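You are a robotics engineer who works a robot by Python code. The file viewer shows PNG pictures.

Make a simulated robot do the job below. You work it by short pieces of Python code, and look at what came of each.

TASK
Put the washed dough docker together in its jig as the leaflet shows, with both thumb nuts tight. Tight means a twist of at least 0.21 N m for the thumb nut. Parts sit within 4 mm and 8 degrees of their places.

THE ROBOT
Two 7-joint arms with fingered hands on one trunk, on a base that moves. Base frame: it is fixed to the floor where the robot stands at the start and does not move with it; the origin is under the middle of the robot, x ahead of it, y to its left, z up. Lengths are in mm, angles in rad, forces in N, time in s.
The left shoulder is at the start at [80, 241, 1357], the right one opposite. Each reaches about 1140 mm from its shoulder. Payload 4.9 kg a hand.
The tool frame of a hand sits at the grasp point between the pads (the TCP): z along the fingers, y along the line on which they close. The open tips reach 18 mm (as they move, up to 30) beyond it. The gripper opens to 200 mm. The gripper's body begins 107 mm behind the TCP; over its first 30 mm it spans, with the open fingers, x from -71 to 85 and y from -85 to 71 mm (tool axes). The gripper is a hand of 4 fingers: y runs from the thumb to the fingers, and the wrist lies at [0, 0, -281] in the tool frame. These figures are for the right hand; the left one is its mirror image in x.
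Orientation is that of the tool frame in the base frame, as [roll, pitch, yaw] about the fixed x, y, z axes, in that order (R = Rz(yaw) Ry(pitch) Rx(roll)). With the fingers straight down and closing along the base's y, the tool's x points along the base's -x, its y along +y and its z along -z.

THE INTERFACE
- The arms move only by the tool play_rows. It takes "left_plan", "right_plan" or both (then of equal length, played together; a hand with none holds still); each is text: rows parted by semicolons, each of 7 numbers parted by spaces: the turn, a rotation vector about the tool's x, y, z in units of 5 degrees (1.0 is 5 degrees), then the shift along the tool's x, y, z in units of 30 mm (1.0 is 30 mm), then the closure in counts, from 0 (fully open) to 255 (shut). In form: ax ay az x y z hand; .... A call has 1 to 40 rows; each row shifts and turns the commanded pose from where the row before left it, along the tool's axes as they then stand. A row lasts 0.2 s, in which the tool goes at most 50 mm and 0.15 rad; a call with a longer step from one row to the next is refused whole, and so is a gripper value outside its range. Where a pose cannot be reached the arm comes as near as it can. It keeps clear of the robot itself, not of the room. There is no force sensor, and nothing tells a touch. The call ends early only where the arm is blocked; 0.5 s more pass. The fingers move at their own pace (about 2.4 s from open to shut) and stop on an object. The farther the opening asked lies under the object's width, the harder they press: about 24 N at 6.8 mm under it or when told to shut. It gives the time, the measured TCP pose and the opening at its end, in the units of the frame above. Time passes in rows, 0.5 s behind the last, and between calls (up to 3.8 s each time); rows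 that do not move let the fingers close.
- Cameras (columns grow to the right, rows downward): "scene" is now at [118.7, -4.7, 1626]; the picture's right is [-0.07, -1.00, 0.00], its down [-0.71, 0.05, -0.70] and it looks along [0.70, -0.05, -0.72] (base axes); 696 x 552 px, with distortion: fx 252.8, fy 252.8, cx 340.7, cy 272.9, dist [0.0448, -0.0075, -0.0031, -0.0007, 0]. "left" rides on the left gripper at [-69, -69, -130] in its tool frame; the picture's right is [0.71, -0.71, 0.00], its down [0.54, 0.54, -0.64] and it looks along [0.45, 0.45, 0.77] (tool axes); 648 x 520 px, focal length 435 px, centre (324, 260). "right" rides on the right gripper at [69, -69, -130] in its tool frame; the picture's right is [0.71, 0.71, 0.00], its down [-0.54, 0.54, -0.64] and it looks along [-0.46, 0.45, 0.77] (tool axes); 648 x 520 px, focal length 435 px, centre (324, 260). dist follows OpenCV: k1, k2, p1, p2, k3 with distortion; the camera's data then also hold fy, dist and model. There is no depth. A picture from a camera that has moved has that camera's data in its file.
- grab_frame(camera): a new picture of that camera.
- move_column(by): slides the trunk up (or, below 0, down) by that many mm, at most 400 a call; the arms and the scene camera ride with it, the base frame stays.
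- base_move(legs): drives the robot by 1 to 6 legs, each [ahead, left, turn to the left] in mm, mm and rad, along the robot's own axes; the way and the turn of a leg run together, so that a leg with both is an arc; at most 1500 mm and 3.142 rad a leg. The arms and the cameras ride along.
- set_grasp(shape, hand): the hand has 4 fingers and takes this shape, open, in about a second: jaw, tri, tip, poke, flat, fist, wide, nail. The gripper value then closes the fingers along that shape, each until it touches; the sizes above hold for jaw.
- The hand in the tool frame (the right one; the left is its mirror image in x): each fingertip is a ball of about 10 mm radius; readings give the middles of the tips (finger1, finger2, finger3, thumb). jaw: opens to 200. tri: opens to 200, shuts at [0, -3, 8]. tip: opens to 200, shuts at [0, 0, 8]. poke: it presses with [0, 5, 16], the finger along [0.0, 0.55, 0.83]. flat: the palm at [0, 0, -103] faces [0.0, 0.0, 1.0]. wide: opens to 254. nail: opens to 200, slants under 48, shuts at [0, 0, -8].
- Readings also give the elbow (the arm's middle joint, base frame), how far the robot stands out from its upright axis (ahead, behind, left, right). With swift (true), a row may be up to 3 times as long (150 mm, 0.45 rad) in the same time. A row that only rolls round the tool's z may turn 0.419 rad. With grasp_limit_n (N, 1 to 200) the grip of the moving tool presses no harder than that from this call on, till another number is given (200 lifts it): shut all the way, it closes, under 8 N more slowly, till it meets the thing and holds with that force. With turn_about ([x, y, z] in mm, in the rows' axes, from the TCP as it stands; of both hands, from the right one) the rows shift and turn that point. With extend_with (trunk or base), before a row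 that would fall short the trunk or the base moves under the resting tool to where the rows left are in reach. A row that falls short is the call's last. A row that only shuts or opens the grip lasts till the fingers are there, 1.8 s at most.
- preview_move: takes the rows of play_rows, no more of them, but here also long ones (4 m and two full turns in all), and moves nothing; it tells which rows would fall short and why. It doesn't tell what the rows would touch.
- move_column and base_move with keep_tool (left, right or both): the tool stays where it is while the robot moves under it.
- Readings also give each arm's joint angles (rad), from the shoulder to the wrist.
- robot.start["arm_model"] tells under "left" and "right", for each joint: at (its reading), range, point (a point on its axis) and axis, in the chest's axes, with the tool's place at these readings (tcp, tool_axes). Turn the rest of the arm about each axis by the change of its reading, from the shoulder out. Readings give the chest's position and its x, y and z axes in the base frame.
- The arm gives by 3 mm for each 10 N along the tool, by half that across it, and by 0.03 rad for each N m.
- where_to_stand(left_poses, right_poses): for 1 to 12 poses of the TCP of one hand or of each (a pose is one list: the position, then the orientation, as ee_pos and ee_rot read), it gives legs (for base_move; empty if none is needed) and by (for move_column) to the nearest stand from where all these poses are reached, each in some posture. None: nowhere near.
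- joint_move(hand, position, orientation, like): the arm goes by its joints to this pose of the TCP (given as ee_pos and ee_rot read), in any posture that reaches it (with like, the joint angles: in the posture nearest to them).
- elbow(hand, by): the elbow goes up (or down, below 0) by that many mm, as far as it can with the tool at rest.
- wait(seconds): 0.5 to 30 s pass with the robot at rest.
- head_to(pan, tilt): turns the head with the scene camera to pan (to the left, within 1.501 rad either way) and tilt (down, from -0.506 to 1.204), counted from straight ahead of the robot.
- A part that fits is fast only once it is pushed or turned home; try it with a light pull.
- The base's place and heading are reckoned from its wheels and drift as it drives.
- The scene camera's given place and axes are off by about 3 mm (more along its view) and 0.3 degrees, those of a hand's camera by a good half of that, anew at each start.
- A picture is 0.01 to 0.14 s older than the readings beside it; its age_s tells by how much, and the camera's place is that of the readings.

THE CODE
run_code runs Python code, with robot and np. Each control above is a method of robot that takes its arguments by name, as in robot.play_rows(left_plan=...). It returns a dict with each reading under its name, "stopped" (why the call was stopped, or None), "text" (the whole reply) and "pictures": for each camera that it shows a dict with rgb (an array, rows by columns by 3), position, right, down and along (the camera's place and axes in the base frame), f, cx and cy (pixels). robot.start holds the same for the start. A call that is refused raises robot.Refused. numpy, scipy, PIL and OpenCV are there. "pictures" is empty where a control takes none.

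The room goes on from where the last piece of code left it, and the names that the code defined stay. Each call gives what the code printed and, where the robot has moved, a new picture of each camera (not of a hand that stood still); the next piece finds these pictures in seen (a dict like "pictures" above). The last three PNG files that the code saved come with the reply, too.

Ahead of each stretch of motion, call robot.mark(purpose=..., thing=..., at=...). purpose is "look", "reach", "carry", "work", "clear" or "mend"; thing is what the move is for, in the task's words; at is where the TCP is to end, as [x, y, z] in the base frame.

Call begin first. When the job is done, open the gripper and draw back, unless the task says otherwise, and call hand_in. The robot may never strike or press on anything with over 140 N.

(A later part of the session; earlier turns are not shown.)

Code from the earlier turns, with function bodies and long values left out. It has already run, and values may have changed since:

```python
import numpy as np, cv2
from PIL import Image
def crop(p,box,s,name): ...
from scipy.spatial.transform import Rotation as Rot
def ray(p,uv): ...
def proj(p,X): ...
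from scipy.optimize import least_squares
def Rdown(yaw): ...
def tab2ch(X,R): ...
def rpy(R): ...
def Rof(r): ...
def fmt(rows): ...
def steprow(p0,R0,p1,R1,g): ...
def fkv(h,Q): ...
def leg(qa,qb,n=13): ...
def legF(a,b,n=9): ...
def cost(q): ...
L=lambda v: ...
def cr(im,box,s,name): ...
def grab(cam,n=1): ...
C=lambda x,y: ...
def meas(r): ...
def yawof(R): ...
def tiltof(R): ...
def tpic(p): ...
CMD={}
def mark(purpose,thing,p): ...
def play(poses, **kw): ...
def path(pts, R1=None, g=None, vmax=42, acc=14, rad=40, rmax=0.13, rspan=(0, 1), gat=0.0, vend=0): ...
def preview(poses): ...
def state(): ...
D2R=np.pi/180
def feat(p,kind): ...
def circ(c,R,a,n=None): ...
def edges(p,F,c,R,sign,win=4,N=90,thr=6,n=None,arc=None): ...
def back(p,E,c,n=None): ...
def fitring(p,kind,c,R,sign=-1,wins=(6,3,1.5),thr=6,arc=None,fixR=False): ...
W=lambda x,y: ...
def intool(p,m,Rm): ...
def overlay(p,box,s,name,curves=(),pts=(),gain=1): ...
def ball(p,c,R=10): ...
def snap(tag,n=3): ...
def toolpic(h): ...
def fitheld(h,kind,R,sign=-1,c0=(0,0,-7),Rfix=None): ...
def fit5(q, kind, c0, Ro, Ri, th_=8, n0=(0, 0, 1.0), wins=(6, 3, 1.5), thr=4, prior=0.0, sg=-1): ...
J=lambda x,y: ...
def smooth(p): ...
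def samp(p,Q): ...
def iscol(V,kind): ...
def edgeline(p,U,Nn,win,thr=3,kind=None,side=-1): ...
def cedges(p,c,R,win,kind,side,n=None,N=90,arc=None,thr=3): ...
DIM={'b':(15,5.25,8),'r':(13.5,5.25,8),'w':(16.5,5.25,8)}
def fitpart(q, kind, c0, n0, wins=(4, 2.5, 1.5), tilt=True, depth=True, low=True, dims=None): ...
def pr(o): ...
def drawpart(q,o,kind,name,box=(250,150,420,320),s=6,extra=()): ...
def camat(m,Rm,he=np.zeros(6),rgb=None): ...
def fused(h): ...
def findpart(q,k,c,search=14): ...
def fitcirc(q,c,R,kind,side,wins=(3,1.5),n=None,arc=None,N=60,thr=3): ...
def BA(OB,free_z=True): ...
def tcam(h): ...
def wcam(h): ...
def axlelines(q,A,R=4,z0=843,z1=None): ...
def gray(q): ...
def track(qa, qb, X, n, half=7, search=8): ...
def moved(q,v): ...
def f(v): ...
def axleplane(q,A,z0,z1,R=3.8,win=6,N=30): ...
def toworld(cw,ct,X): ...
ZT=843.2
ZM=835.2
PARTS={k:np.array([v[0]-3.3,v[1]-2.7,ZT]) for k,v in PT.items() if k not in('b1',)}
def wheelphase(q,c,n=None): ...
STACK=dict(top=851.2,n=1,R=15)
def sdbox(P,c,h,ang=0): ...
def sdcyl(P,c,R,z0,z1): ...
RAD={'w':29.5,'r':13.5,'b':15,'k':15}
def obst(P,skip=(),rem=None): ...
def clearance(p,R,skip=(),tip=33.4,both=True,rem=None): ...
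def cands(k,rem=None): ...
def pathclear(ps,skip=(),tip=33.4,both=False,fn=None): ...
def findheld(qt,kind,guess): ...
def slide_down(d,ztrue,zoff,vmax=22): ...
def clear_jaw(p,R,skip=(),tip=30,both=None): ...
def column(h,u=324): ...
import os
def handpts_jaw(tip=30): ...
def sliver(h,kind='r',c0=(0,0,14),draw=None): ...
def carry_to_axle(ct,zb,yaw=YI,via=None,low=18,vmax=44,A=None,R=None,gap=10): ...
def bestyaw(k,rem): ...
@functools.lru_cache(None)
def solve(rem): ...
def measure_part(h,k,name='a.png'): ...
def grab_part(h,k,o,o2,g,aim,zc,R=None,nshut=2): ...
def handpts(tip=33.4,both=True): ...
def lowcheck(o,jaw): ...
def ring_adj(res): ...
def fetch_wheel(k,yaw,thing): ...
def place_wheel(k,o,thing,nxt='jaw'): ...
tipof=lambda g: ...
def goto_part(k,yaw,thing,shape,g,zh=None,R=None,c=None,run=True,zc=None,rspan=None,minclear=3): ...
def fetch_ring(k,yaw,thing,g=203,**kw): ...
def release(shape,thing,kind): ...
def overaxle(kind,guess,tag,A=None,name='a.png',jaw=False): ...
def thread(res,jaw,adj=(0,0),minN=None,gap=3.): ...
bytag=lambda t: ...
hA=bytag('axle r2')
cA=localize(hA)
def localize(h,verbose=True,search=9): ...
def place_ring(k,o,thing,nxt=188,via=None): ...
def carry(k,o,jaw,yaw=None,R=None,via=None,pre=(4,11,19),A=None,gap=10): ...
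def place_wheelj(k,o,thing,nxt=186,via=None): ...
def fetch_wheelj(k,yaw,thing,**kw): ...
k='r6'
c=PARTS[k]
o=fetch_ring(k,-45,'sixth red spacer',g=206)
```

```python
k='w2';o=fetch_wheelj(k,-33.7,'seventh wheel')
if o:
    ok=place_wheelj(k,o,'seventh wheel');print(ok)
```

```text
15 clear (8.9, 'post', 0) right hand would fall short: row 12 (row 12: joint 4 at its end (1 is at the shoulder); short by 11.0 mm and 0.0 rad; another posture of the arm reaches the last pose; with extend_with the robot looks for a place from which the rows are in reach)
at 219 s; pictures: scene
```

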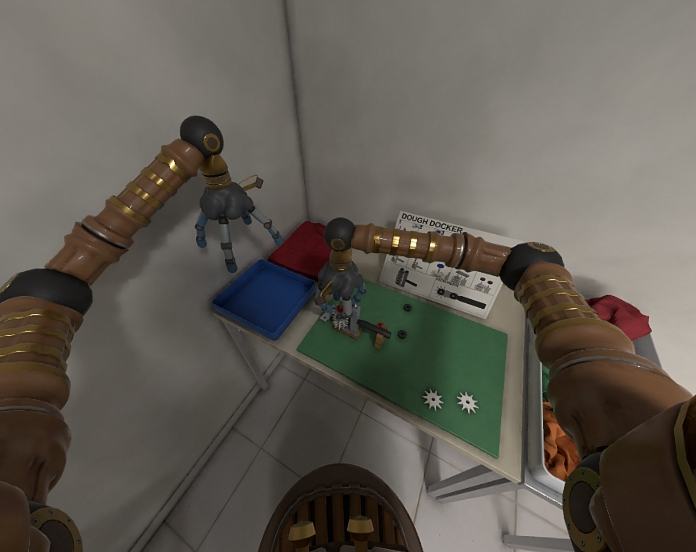

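```python
def goto_via(k,yaw,thing,g,pts,R=None,rspan=(.25,.85),minclear=3,gat=.2,run=True,at=None):
    R=Rdown(yaw*D2R) if R is None else R
    ps=path(pts,R,g=g,rad=40,rspan=rspan,vmax=46,acc=13,gat=gat);best=(999,);tip=tipof(CMD['g']);pp0=CMD['p']
    for i,(pp,RR,gg) in enumerate(ps):
        tip+=np.clip(tipof(gg)-tip,-8.3,8.3)
        for t in(.5,1):
            x=clear_jaw(pp0+(pp-pp0)*t,RR,(k,'stack','axle') if i<3 else (k,),tip,False)
            if x[0]<best[0]:best=x+(i,)
        pp0=pp
    txt=preview(ps).split('\n')[0];print(len(ps),'clear',best,txt)
    if not run or not txt.startswith('every') or best[0]<minclear: return None
    mark('reach',thing,at if at is not None else (pts[-1][0],pts[-1][1],855));r=play(ps);state();return snap('hov '+k)
def fetch_wheelj(k,yaw,thing,pts=None,**kw):
    h=goto_part(k,yaw,thing,'jaw',188,**kw) if pts is None else goto_via(k,yaw,thing,188,pts)
    if not h:return None
    o,o2,ph=measure_part(h,k);dphi=(-45+ph[0]-18-yaw+18)%36-18
    if np.linalg.norm(o['c']-PARTS[k])>6 or o['N']<60 or abs(dphi)>2.5:print('part not where expected',dphi);return None
    if abs(o2['c'][2]-ZT)>3:o2=o
    h=grab_part(h,k,o,o2,220,(.3,.5),854.8,nshut=2)
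    qt=tcam(h);o=findheld(qt,'w',(.4,.7,11.7));print(pr(o));drawpart(qt,o,'w','b.png',box=(240,130,410,300),s=4)
    tp_=h['tips'];rr=np.hypot(tp_[:,0],tp_[:,1]);print('tip radii',rr)
    return o if 26.5<rr.mean()<32 and rr.min()>23 and np.hypot(*o['c'][:2])<3.5 and 9<o['c'][2]<13.3 else None
k='w2';c=PARTS[k];p=CMD['p']
o=fetch_wheelj(k,-33.7,'seventh wheel',pts=[(p[0],p[1],1056),(745,345,1042),(c[0]+30,c[1]+45,905),(c[0],c[1],878)])
if o:
    p=CMD['p'];ok=place_wheelj(k,o,'seventh wheel',via=[(p[0]+30,p[1]+40,915),(735,310,1042)]);print(ok)
```

```text
14 clear (8.9, 'post', 0) every row is in reach
t 222.6 stop None pos [663.4 125.3 876.1] err [ 0.5 -0.  -1.9] yaw -33.9 roterr [-0.12  0.08 -0.16] gap 53.2
tips [[37.0, -0.1, 8.1], [0.3, 36.6, 9.0], [-35.8, 0.0, 7.8], [-0.3, -36.9, 8.1]] q [1.438, 1.307, -2.15, 2.539, 0.942, -1.485, 0.782] chest [274.4, 80.6, 1357.0]
w2 c [663.46 125.96 843.16] bot [663.46 125.96 835.16] tilt [0. 0.] sd 0.14 N 131 | depth-fit [662.8 125.8 844.2] plan [662.9 125.4 843.2] (np.float64(29.092594355541344), np.float64(0.5916954852910026)) 29.2822354157289
target [663.  125.4 855.1]
t 224.7 stop None pos [662.4 125.2 853.3] err [-0.6 -0.2 -1.8] yaw -33.9 roterr [-0.12  0.08 -0.16] gap 36.7
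tips [[29.5, -1.2, 9.5], [-1.9, 28.5, 9.5], [-28.4, -0.7, 8.1], [0.6, -28.4, 8.1]] q [1.442, 1.286, -2.199, 2.503, 0.894, -1.461, 0.768] chest [274.4, 80.6, 1357.0]
c [ 0.74 -1.68 10.55] bot [ 0.68 -1.65 18.55] tilt [-0.5  0.2] sd 0.13 N 132
tip radii [29.52 28.56 28.41 28.41]
16 (25.8, 'stud', array([ 748.,  407., 1042.])) every row is in reach
t 229.0 stop None pos [ 758.3  479.5 1025.4] err [ 0.2  2.1 -2.6] yaw -45.1 roterr [-0.19  0.11 -0.15] gap 35.9
loc [-0.52  1.04 -1.37] [ 0.06 -0.09  0.03] inl (20, 10) of 24 med 0.09
c [ 0.3  -1.12 11.18] bot [ 0.19 -1.12 19.18] tilt [-0.8  0. ] sd 0.15 N 129
true-cmd [-0.4  1.6 -2.4] axle-bot [ 0.29 -0.05 -8.37] axle-mid [  0.34  -0.09 -12.37]
t 230.8 stop None pos [760.5 477.1 967.7] err [ 2.1 -0.2 -1.7] yaw -45.1 roterr [-0.19  0.11 -0.15] gap 35.9
tips [[29.5, -1.2, 9.5], [-0.4, 28.8, 8.2], [-28.4, -0.7, 8.1], [0.6, -28.4, 8.1]] q [0.546, 1.311, -1.599, 1.864, 1.312, -1.62, 1.086] chest [276.7, 83.9, 1356.4]
low c [ 0.72 -1.43 10.44] bot [ 0.71 -1.49 18.44] tilt [-0.1 -0.4] sd 0.13 N 72
t 231.9 stop None pos [760.7 476.9 967.8] err [ 2.3 -0.4 -1.6] yaw -45.1 roterr [-0.19  0.11 -0.15] gap 55.4
loc [ 0.79  0.57 -1.47] [ 0.   -0.05  0.02] inl (10, 9) of 14 med 0.22
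seat expected 954.2 c [757.54 477.74 953.42] bot [757.54 477.74 945.42] tilt [-0. -0.] sd 0.14 N 88 phase 15.4
True
at 232 s; pictures: scene, right, b.png, a.png, c.png
```

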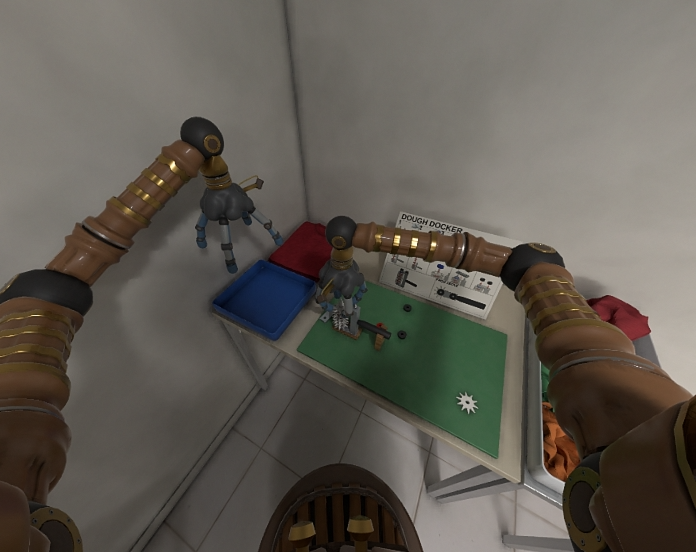

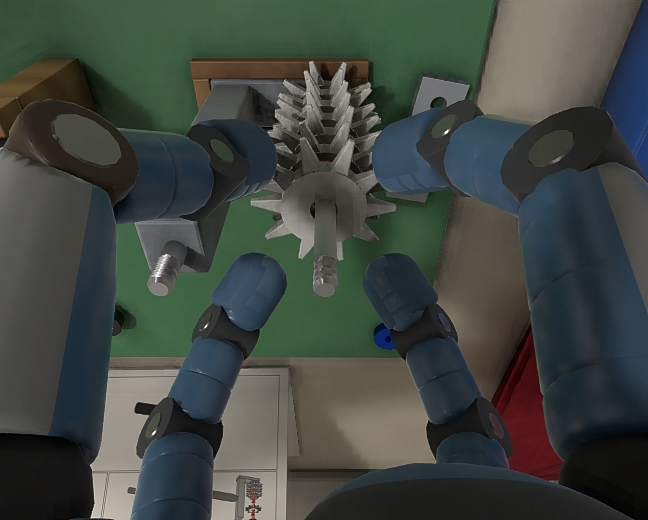

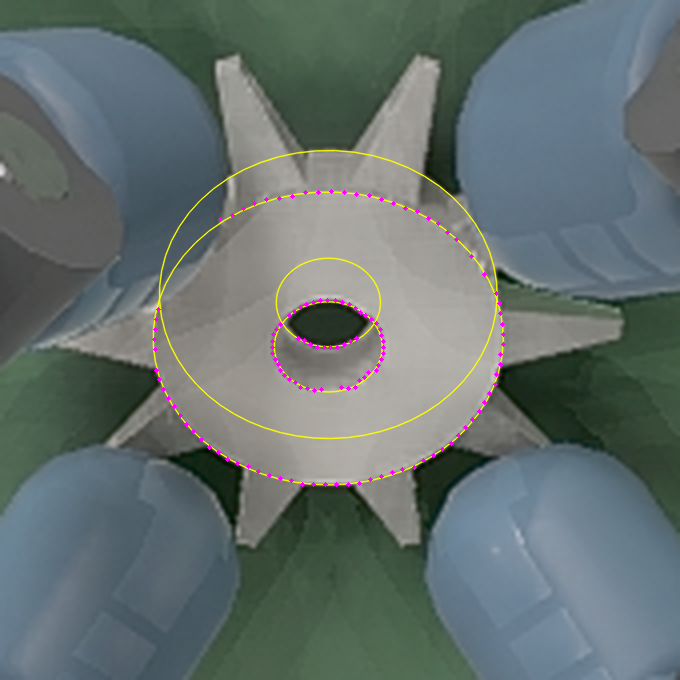

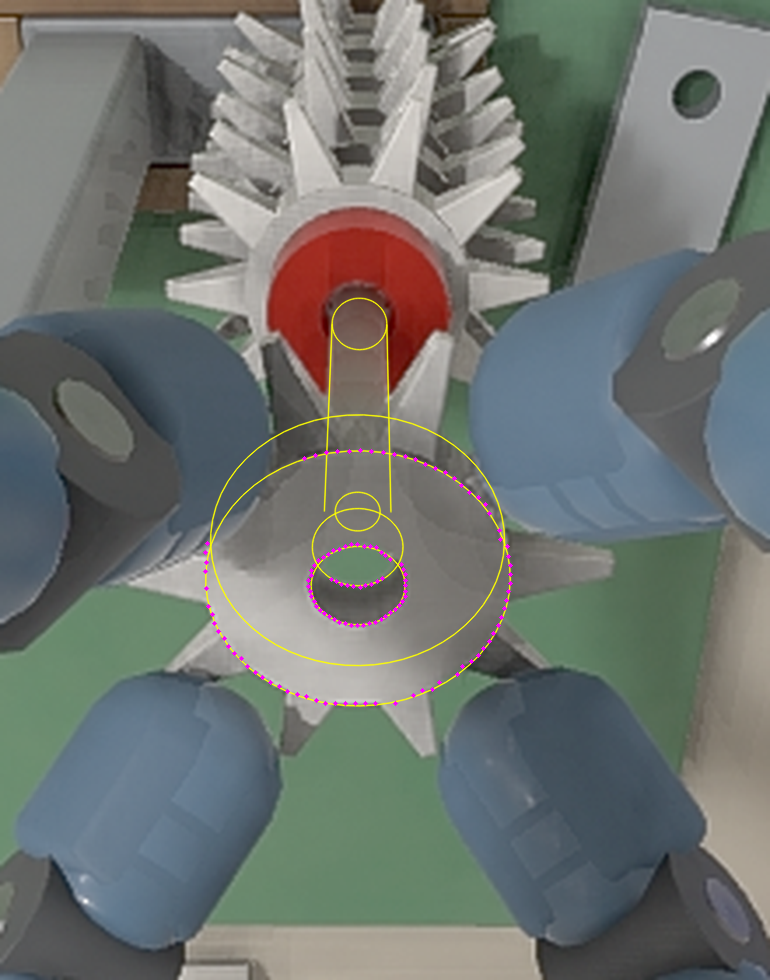

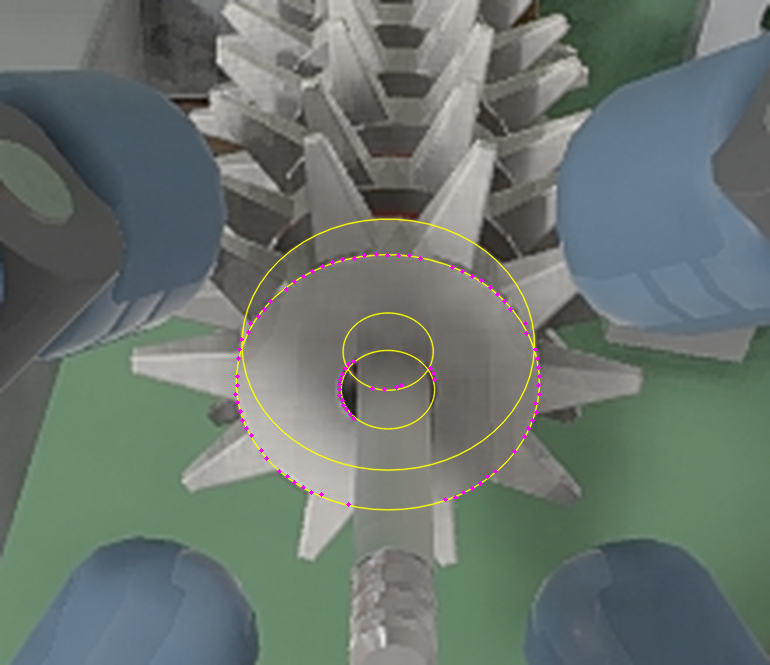

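```python
def handle_at(q,y):
    X=np.array([757.,y,910.]);out=[]
    d=X-q['position'];d[1]=0;d/=np.linalg.norm(d);s=np.array([-d[2],0,d[0]])
    for sg in(-1,1):
        U=proj(q,[X+sg*11*s]);N_=proj(q,[X+sg*12*s])-U;N_/=np.linalg.norm(N_)
        E,_=edgeline(q,U[None],N_[None],9,8);o_,dd=ray(q,E[0]);out.append((o_,dd))
    ns=[np.array([-dd[2],0,dd[0]])/np.hypot(dd[0],dd[2]) for _,dd in out]
    f=lambda v:[(np.array([757,y,v[0]])-out[0][0])@ns[0]-v[1],(np.array([757,y,v[0]])-out[1][0])@ns[1]+v[1]]
    return least_squares(f,[910,11]).x
for y in(310,350,365,380,392):print(y,handle_at(cA,y))
hh=bytag('hov r4');qh=wcam(hh)
print('r7',[pr(findpart(wcam(bytag(t)),'r7',PARTS['r7'])) for t in('shut r4',)], pr(findpart(wcam(bytag('shut r1')),'r7',PARTS['r7'])))
bx=lambda x0,x1,y0,y1,z:[[x0,y0,z],[x1,y0,z],[x1,y1,z],[x0,y1,z],[x0,y0,z]]
overlay(hA,(0,20,220,200),5,'a.png',[proj(cA,bx(733,744.2,318.7,339,915.4)),proj(cA,bx(769.8,781,318.7,339,915.4))],gain=1.5)
```

```text
310 [908.55  11.53]
350 [910.49  11.8 ]
365 [908.9   11.89]
380 [910.66  11.68]
392 [910.4   11.77]
r7 ['c [819.82 349.8  843.2 ] bot [819.82 349.8  835.2 ] tilt [-0. -0.] sd 0.13 N 181'] c [823.55 350.73 841.78] bot [823.71 350.73 833.78] tilt [ 1.1 -0. ] sd 0.14 N 167
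at 232 s; pictures: a.png
```

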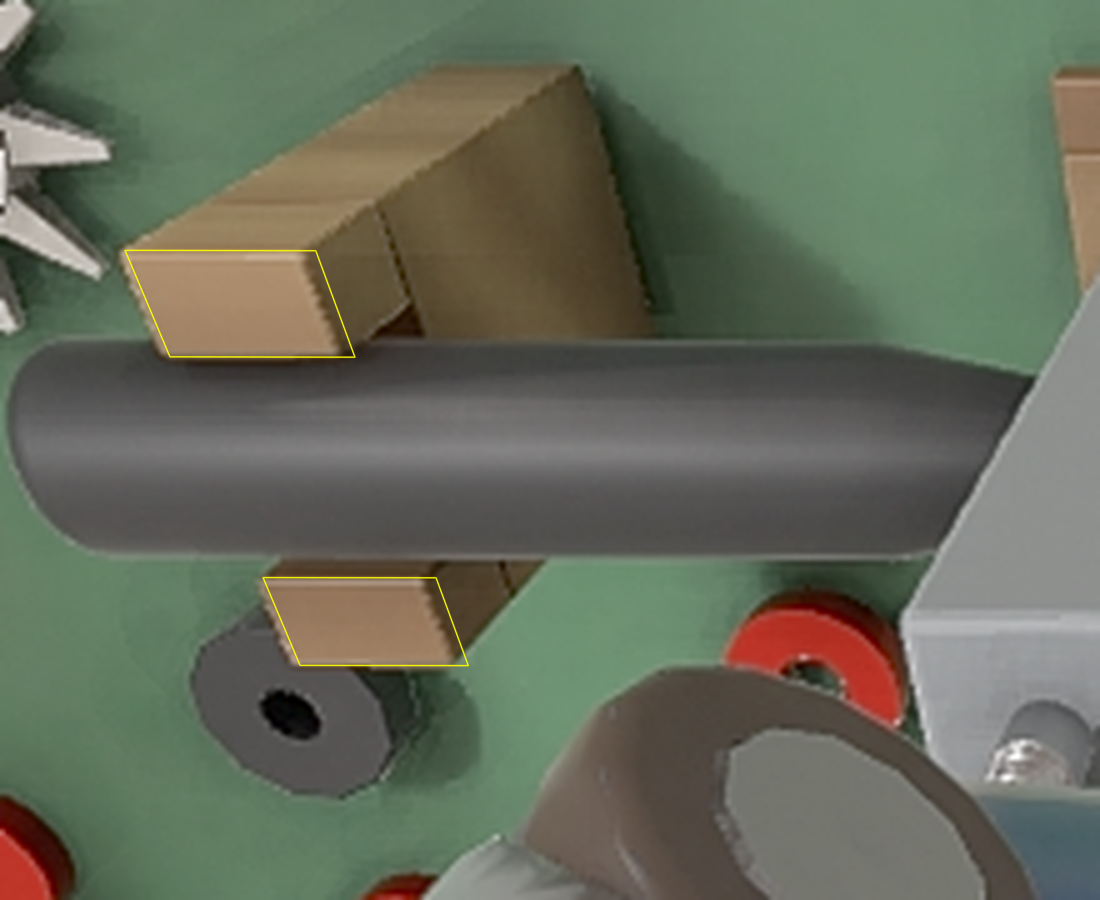

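```python
_ob=obst
def obst(P,skip=(),rem=None):
    D=_ob(P,skip,rem);Q=P[:,[0,2,1]]
    D['handle']=sdcyl(Q,(757,910),12,300,415);D['cradle']=sdbox(P,np.array([757,328.3,875]),np.array([24,10,40.5]));return D
PARTS['r7']=np.array([821.,350.2,ZT]);c=PARTS['r7']
def tiltpose(c,yaw,al,az=0,zn=1.5):
    R=Rot.from_rotvec(np.array([-np.sin(az*D2R),np.cos(az*D2R),0])*al*D2R).as_matrix()@Rdown(yaw*D2R)
    return np.array([c[0],c[1],ZM+zn])-R@np.array([0,0,20.3]),R
for al in(0,6,8,10,12,14):
    res=[(clear_jaw(*tiltpose(c,y,al,az),('r7',),25),y,az) for y in range(-60,-29,3) for az in(-20,-10,0,10,20)]
    print(al,max(res),[r_ for r_ in res if r_[1:]==(-45,0)])
```

```text
0 ((-7.7, 'cradle'), -45, 20) [((-7.7, 'cradle'), -45, 0)]
6 ((-1.1, 'handle'), -42, 0) [((-3.9, 'cradle'), -45, 0)]
8 ((1.4, 'cradle'), -42, -20) [((-2.3, 'cradle'), -45, 0)]
10 ((3.0, 'cradle'), -42, -20) [((-0.6, 'cradle'), -45, 0)]
12 ((5.9, 'handle'), -39, -10) [((1.3, 'cradle'), -45, 0)]
14 ((8.3, 'cradle'), -39, -10) [((3.3, 'cradle'), -45, 0)]
at 232 s; pictures: none, as the robot has not moved
```

```python
k='r7';tg,Rt=tiltpose(c,-39,12,-10,1.8);zt=Rt[:,2];p=CMD['p']
h=goto_via(k,-39,'seventh red spacer',215,[(p[0],p[1],1050),tg-zt*190+[0,0,0],tg-zt*32],R=Rt,rspan=(.2,.65),gat=.2,at=tg)
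if h:
    o,o2,_=measure_part(h,k);q=wcam(h)
    overlay(h,(100,0,550,330),2.4,'b.png',[proj(q,bx(769.8,781,318.7,338,915.4)),proj(q,[[769,300,910],[769,415,910]])],gain=1.4)
```

```text
12 clear (8.2, 'post', 0) every row is in reach
t 234.9 stop None pos [833.5 345.9 886.9] err [ 1.8 -2.4 -1.3] yaw -39.0 roterr [-0.08  0.07 -0.03] gap 32.0
tips [[24.7, -0.1, 8.7], [0.3, 25.2, 7.7], [-26.1, 0.1, 7.8], [-0.3, -24.7, 8.5]] q [0.888, 1.175, -1.663, 1.791, 1.368, -1.555, 0.583] chest [276.1, 82.0, 1356.7]
r7 c [820.55 350.55 843.2 ] bot [820.55 350.55 835.2 ] tilt [0. 0.] sd 0.12 N 131 | depth-fit [819.8 350.5 845.5] plan [821.  350.2 843.2] None None
at 235 s; pictures: scene, right, a.png, b.png
```

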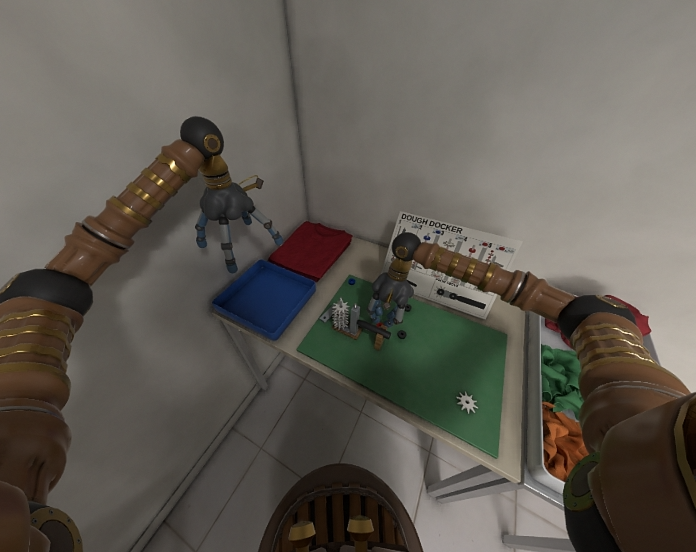

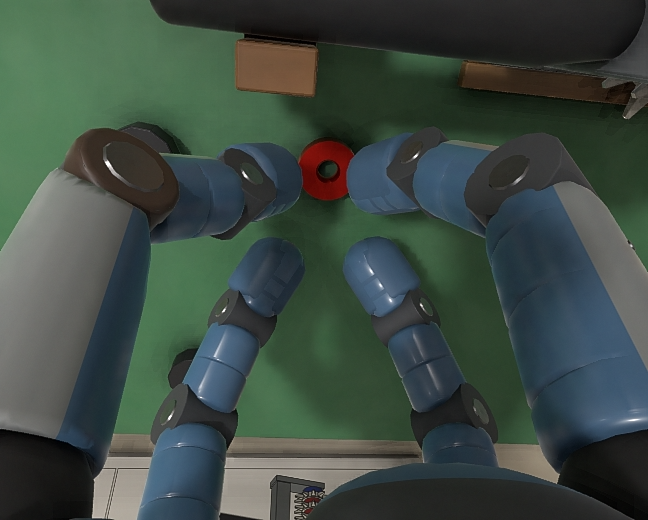

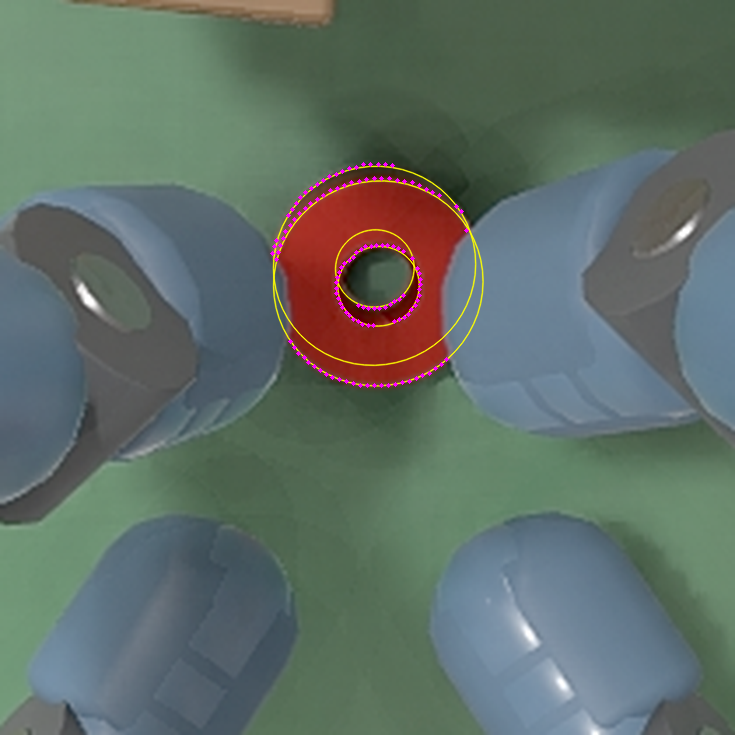

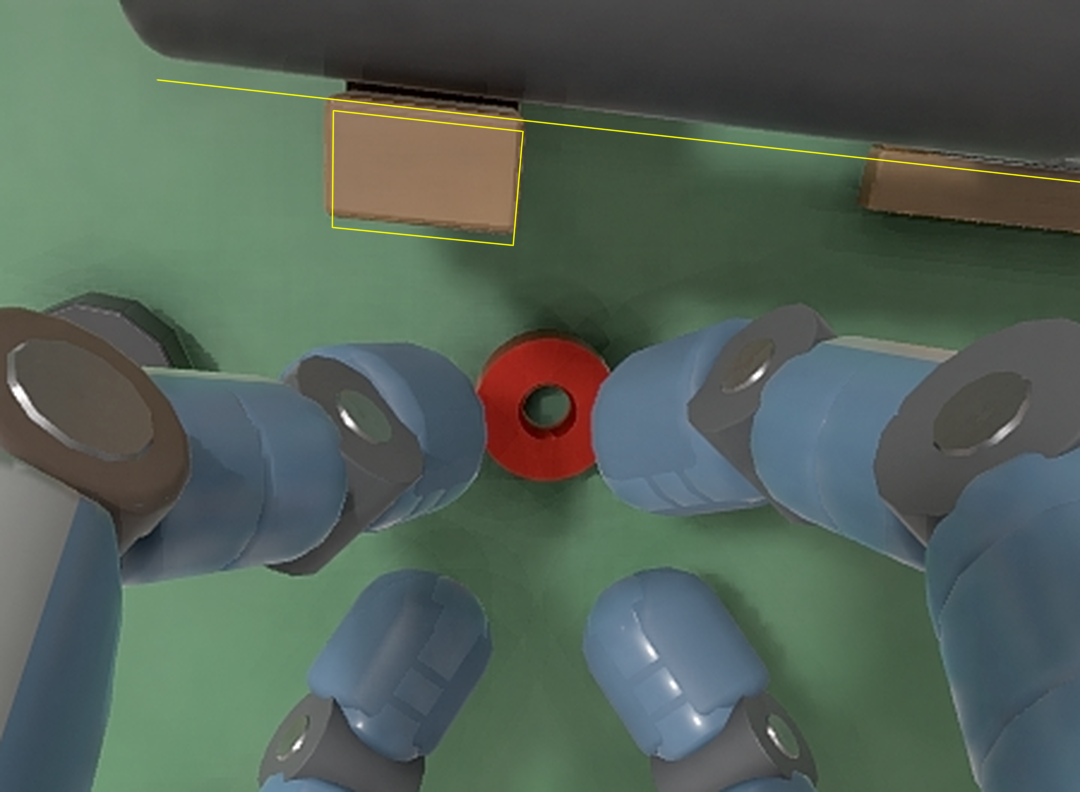

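```python
m,Rm=fused(h);cc=(o['c']+o2['c'])/2
tg,Rt=tiltpose(cc,-39,12,-10,1.6);tg-=(m-CMD['p'])*[.7,.7,0];print(tg)
r=play(path([tg-zt*16,tg],vmax=14,acc=6,rad=8)+[(tg,Rt,255)],grasp_limit_n=4);state()
h=snap('shut r7');overlay(h,(270,140,380,270),5,'a.png',gain=1.8);print(pr(sliver(h)))
mark('carry','seventh red spacer',(757,478,979))
r=play([(tg-zt*s,Rt,255) for s in(4,11,19)]);state()
h=snap('lift r7');o=sliver(h,draw='b.png');print(pr(o))
```

```text
[823.97 350.45 856.66]
t 237.2 stop None pos [825.5 347.1 856.4] err [ 1.6 -3.4 -0.3] yaw -39.0 roterr [-0.16  0.15 -0.01] gap 7.9
tips [[15.1, 0.2, 10.7], [0.3, 19.0, 8.0], [-19.2, -0.5, 8.6], [-0.8, -11.8, 9.2]] q [0.885, 1.141, -1.703, 1.772, 1.33, -1.52, 0.578] chest [277.1, 82.2, 1358.1]
fingers centre [-2.05  3.6 ] n 11 13 v 171.5 244.6
c [ 2.03 -2.79  9.8 ] bot [ 2.03 -2.79 17.8 ] tilt [0. 0.] sd 0.37 N 24
t 238.8 stop None pos [827.8 350.4 874.5] err [-0.   0.7 -0.7] yaw -39.0 roterr [-0.11  0.03 -0.03] gap 9.5
tips [[14.0, 1.7, 8.1], [0.2, 15.6, 7.4], [-16.6, 1.2, 8.3], [0.2, -11.2, 7.8]] q [0.885, 1.157, -1.679, 1.787, 1.347, -1.543, 0.586] chest [276.3, 81.8, 1356.5]
fingers centre [-1.3  2.2] n 8 9 v 176.5 243.5
c [-0.38  0.91 14.14] bot [-0.38  0.91 22.14] tilt [0. 0.] sd 0.04 N 17
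at 239 s; pictures: scene, right, a.png, b.png
```

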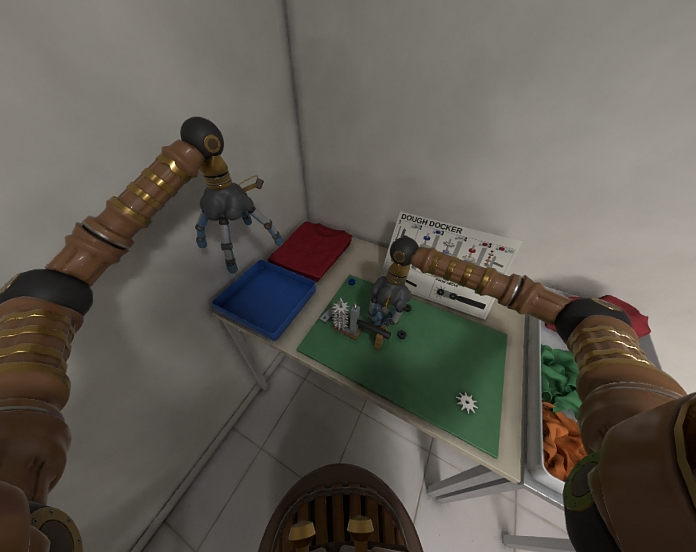

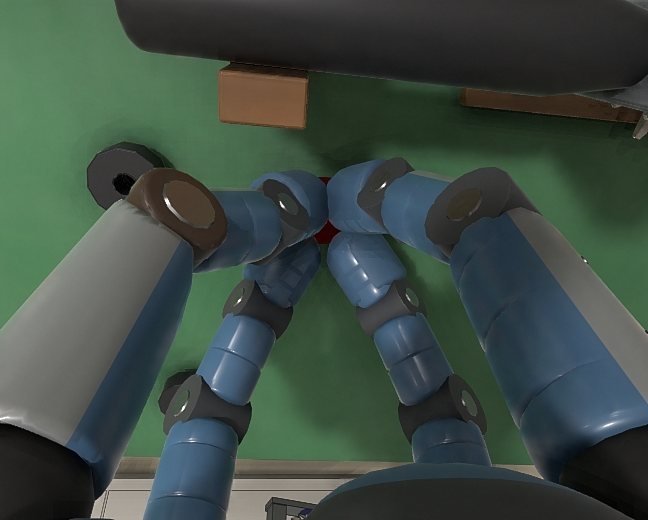

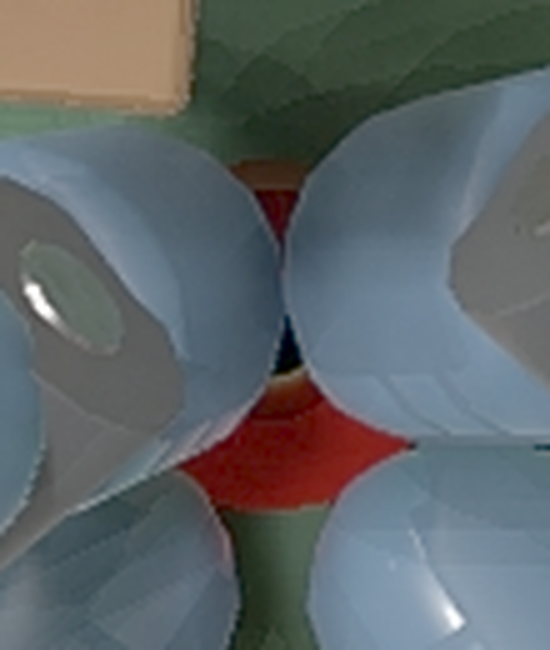

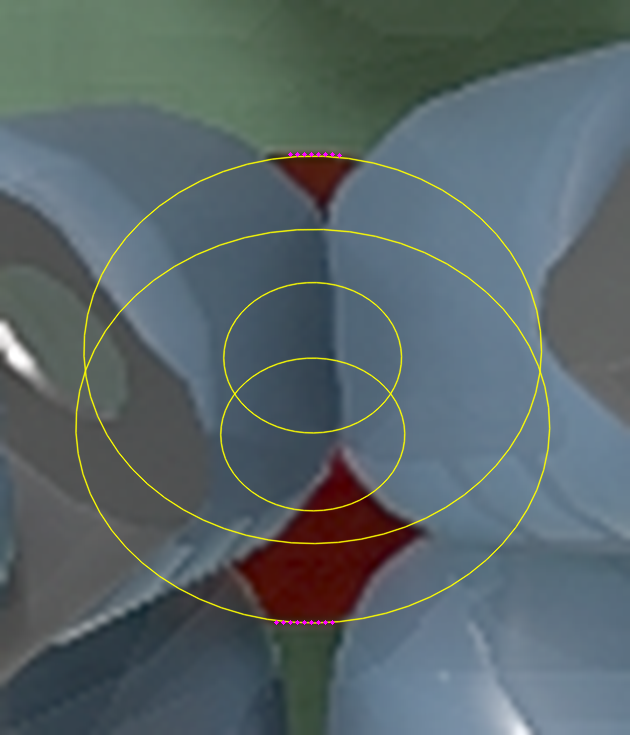

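```python
ims=[]
hx=snap('lift r7 avg',8)
for x in (bytag('axle r6'),bytag('axle r4'),bytag('shut r7'),hx):
    overlay(x,(305,162,345,255),9,'t.png',gain=2.2);ims.append(np.array(Image.open('t.png')))
os.remove('t.png');Image.fromarray(np.hstack(ims)).save('a.png')
print(hx['rgb'][174:192,324:328].reshape(18,-1))
sc=tpic(grab('scene',4));u=proj(sc,CMD['p']).astype(int);crop(sc,(u[0]-35,u[1]-35,u[0]+35,u[1]+35),12,'b.png')
```

```text
[[42 62 45 42 61 44 41 60 43 40 60 42]
 [45 61 44 44 60 44 43 59 42 41 58 41]
 [56 59 45 55 58 44 54 58 44 56 62 48]
 [29 13  4 29 13  3 28 13  4 31 17  7]
 [37  8  2 38  9  2 38  9  3 38 10  3]
 [40  8  3 41  8  3 41  7  3 41  8  4]
 [39  8  4 40  8  3 40  8  4 36  7  5]
 [34  7  5 38  8  5 36  7  5 29  6  8]
 [28  9 11 31  6  6 29  5  5 30 16 20]
 [45 36 42 26  8 11 21  4  8 41 36 43]
 [49 50 57 20 13 19 21 13 20 70 73 82]
 [34 40 50 40 41 49 15 16 25 62 70 81]
 [26 36 46 35 43 52 17 25 35 62 75 87]
 [25 36 47 27 38 48 42 54 66 52 68 81]
 [24 36 46 21 33 44 38 52 64 48 64 78]
 [24 36 46 21 34 44 30 44 57 48 64 79]
 [24 36 46 22 34 45 24 38 51 48 64 79]
 [24 36 46 22 34 46 26 39 52 48 64 80]]
at 239 s; pictures: a.png, b.png
```

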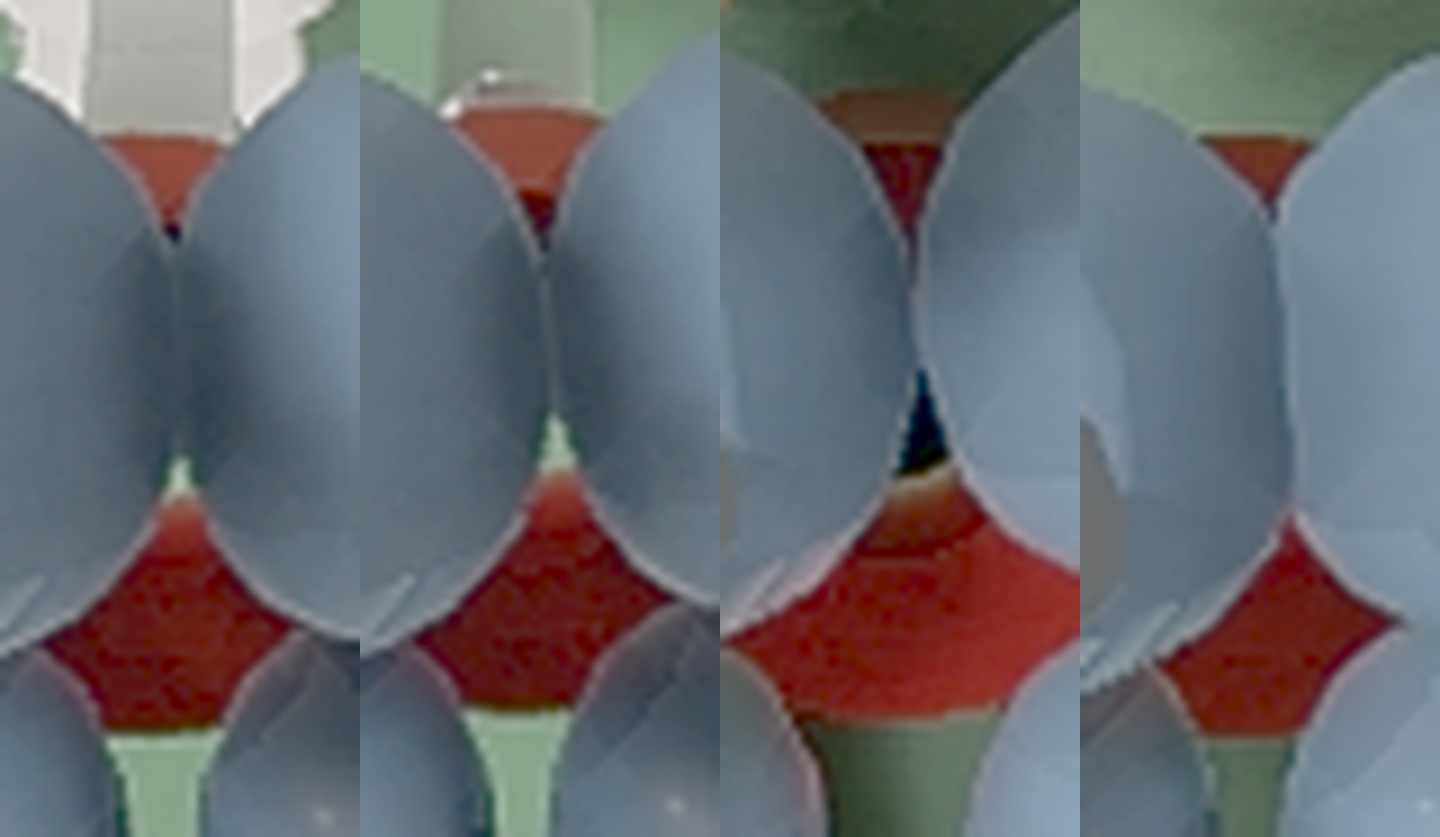

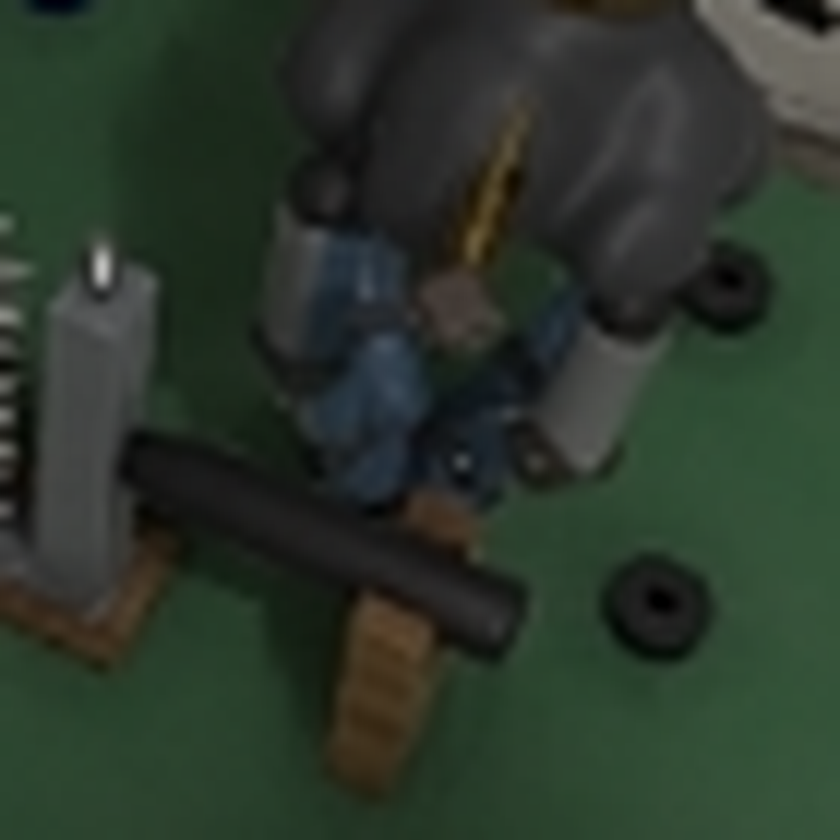

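```python
import inspect
print(DIM,RAD)
p=CMD['p'].copy();zt=CMD['R'][:,2]
print(p-zt*100)
PARTS_r7=PARTS.pop('r7')
for via in ([p-zt*100,(830,400,1042)],[p-zt*110,(825,400,1040)],[p-zt*80,(830,385,1030)]):
    ps=carry_to_axle(o['c'],o['bot'][2],yaw=-45*D2R,low=22,R=None,via=via,A=None,gap=10)
    print(len(ps),pathclear(ps,skip=('axle',),tip=16,fn=clear_jaw,both=True),preview(ps).split('\n')[0])
    print([ (x[0].round(0).tolist(),clear_jaw(x[0],x[1],('axle',),16)) for x in ps])
PARTS['r7']=PARTS_r7
```

```text
{'b': (15, 5.25, 8), 'r': (13.5, 5.25, 8), 'w': (17.0, 5.25, 8)} {'w': 29.5, 'r': 13.5, 'b': 15, 'k': 15}
[848.33 346.15 973.06]
10 (12.4, 'cradle', array([828., 350., 878.])) every row is in reach
[([830.0, 349.0, 884.0], (14.1, 'cradle')), ([834.0, 349.0, 904.0], (21.0, 'cradle')), ([841.0, 348.0, 937.0], (38.3, 'post')), ([844.0, 356.0, 977.0], (49.6, 'post')), ([838.0, 377.0, 1012.0], (51.5, 'stud')), ([821.0, 406.0, 1036.0], (46.2, 'stud')), ([794.0, 437.0, 1043.0], (31.7, 'stud')), ([771.0, 461.0, 1043.0], (30.5, 'stud')), ([757.0, 475.0, 1040.0], (37.8, 'stud')), ([755.0, 476.0, 1032.0], (33.4, 'stud'))]
10 (12.4, 'cradle', array([828., 350., 878.])) every row is in reach
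[([830.0, 349.0, 884.0], (14.1, 'cradle')), ([834.0, 349.0, 904.0], (21.0, 'cradle')), ([841.0, 347.0, 937.0], (38.6, 'post')), ([845.0, 353.0, 978.0], (52.4, 'post')), ([837.0, 374.0, 1012.0], (52.4, 'stud')), ([819.0, 404.0, 1034.0], (43.8, 'stud')), ([793.0, 435.0, 1042.0], (30.1, 'stud')), ([770.0, 460.0, 1042.0], (29.8, 'stud')), ([757.0, 475.0, 1040.0], (37.8, 'stud')), ([755.0, 476.0, 1032.0], (33.4, 'stud'))]
10 (12.4, 'cradle', array([828., 350., 878.])) every row is in reach
[([830.0, 349.0, 883.0], (14.0, 'cradle')), ([834.0, 349.0, 903.0], (20.6, 'cradle')), ([839.0, 349.0, 935.0], (35.9, 'post')), ([840.0, 358.0, 974.0], (44.0, 'post')), ([832.0, 376.0, 1009.0], (45.6, 'stud')), ([814.0, 404.0, 1031.0], (37.7, 'stud')), ([789.0, 435.0, 1037.0], (24.7, 'stud')), ([769.0, 460.0, 1040.0], (28.1, 'stud')), ([756.0, 475.0, 1039.0], (37.6, 'stud')), ([755.0, 476.0, 1032.0], (33.4, 'stud'))]
at 239 s; pictures: scene
```

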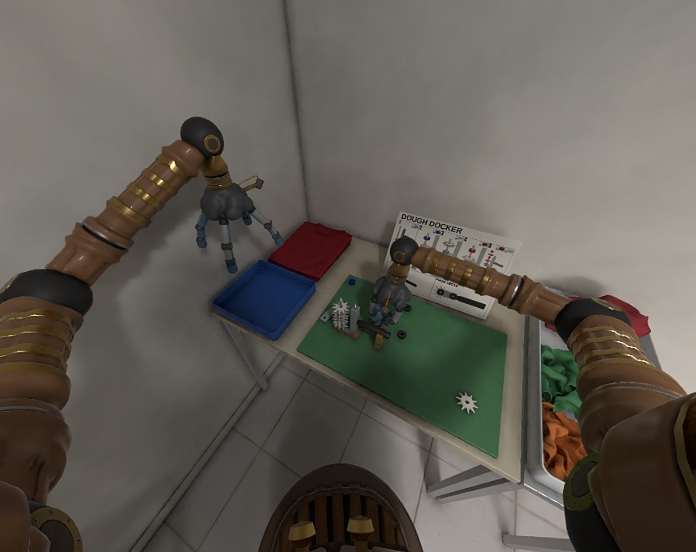

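```python
mark('carry','seventh red spacer',(757,478,STACK['top']+25))
res=carry('r7',o,True,via=[p-zt*100,(830,400,1042)],pre=())
print(res is not None)
```

```text
10 (12.4, 'cradle', array([828., 350., 878.])) every row is in reach
t 241.9 stop None pos [ 754.9  476.  1030.3] err [-0.6 -0.4 -1.2] yaw -45.3 roterr [-0.27  0.11 -0.26] gap 9.4
fingers centre [-1.75  2.3 ] n 7 7 v 176.2 243.5
loc [-1.2   0.07 -1.38] [ 0.1  -0.15  0.08] inl (26, 11) of 31 med 0.16
c [-0.62  1.37 14.76] bot [-0.62  1.37 22.76] tilt [0. 0.] sd 0.16 N 14
true-cmd [-1.1 -0.1 -1.8] axle-bot [ 1.31  1.49 -8.96] axle-mid [  1.31   1.47 -12.96]
True
at 242 s; pictures: scene, right, a.png
```

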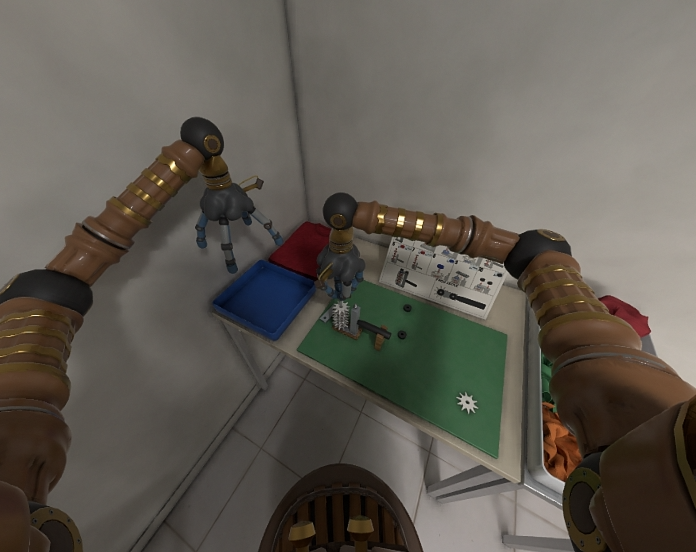

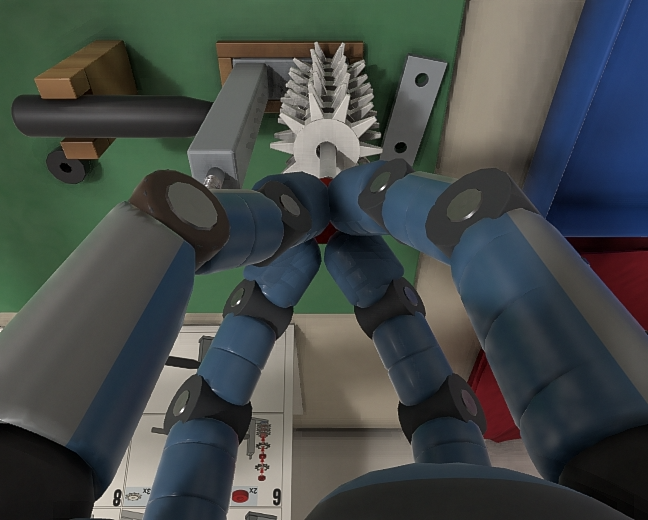

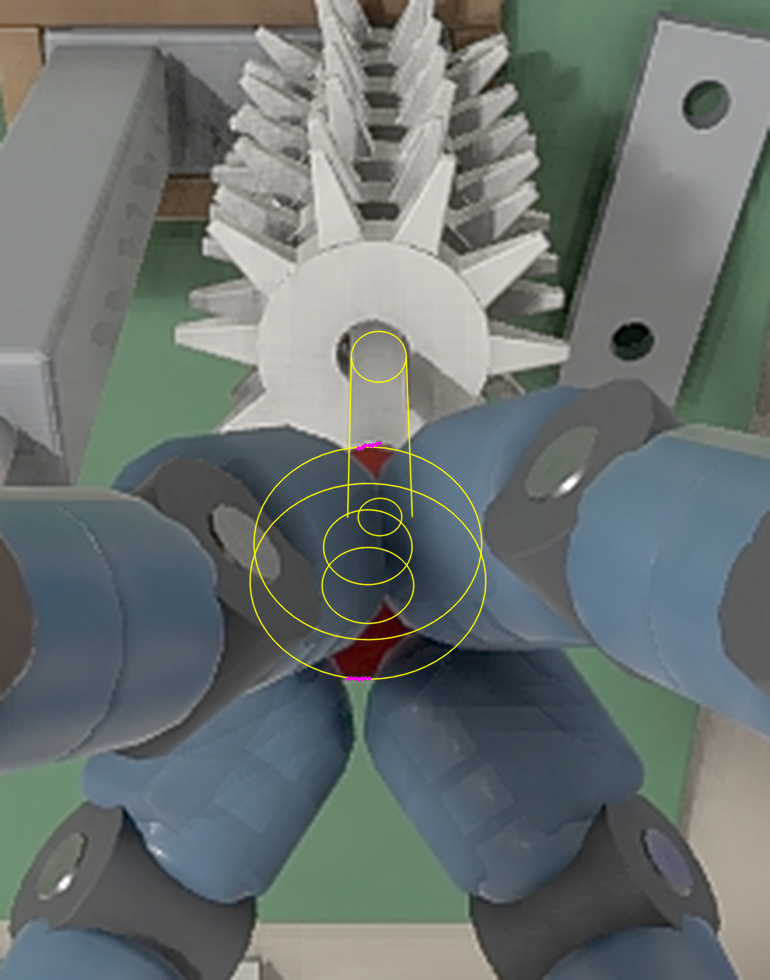

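```python
ok=False
if thread(res,True,ring_adj(res)):
    h=snap('low');qt=tcam(h)
    red=iscol(smooth(qt)[170:186,316:332],'r').mean();print('ring still in the fingers %.2f'%red)
    overlay(h,(270,140,380,290),3,'b.png',gain=1.8)
    if red>=.1:
        h,cw,o=release(188,'seventh red spacer','r');ok=abs(o['c'][2]-STACK['top'])<4
print(ok,STACK)
```

```text
adj [-0.41 -0.1 ]
t 243.8 stop None pos [755.2 477.7 980.5] err [-1.2  0.  -0.5] yaw -45.1 roterr [-0.35  0.02 -0.15] gap 9.5
tips [[13.1, 0.8, 7.2], [0.5, 14.7, 5.5], [-16.6, 1.2, 8.3], [0.5, -9.8, 7.2]] q [0.541, 1.316, -1.576, 1.876, 1.325, -1.646, 1.098] chest [276.9, 83.0, 1357.2]
ring still in the fingers 0.23
t 244.8 stop None pos [755.3 477.6 980.3] err [-1.1 -0.1 -0.7] yaw -45.3 roterr [-0.27  0.11 -0.26] gap 52.8
loc [-0.34  0.06 -1.09] [ 0.04 -0.14  0.06] inl (13, 9) of 17 med 0.19
seat expected 962.2 c [757.56 478.52 960.38] bot [757.56 478.52 952.38] tilt [-0.  0.] sd 0.12 N 146 
True {'top': 962.1500000000004, 'n': 15, 'R': 15}
at 245 s; pictures: scene, right, b.png, c.png
```

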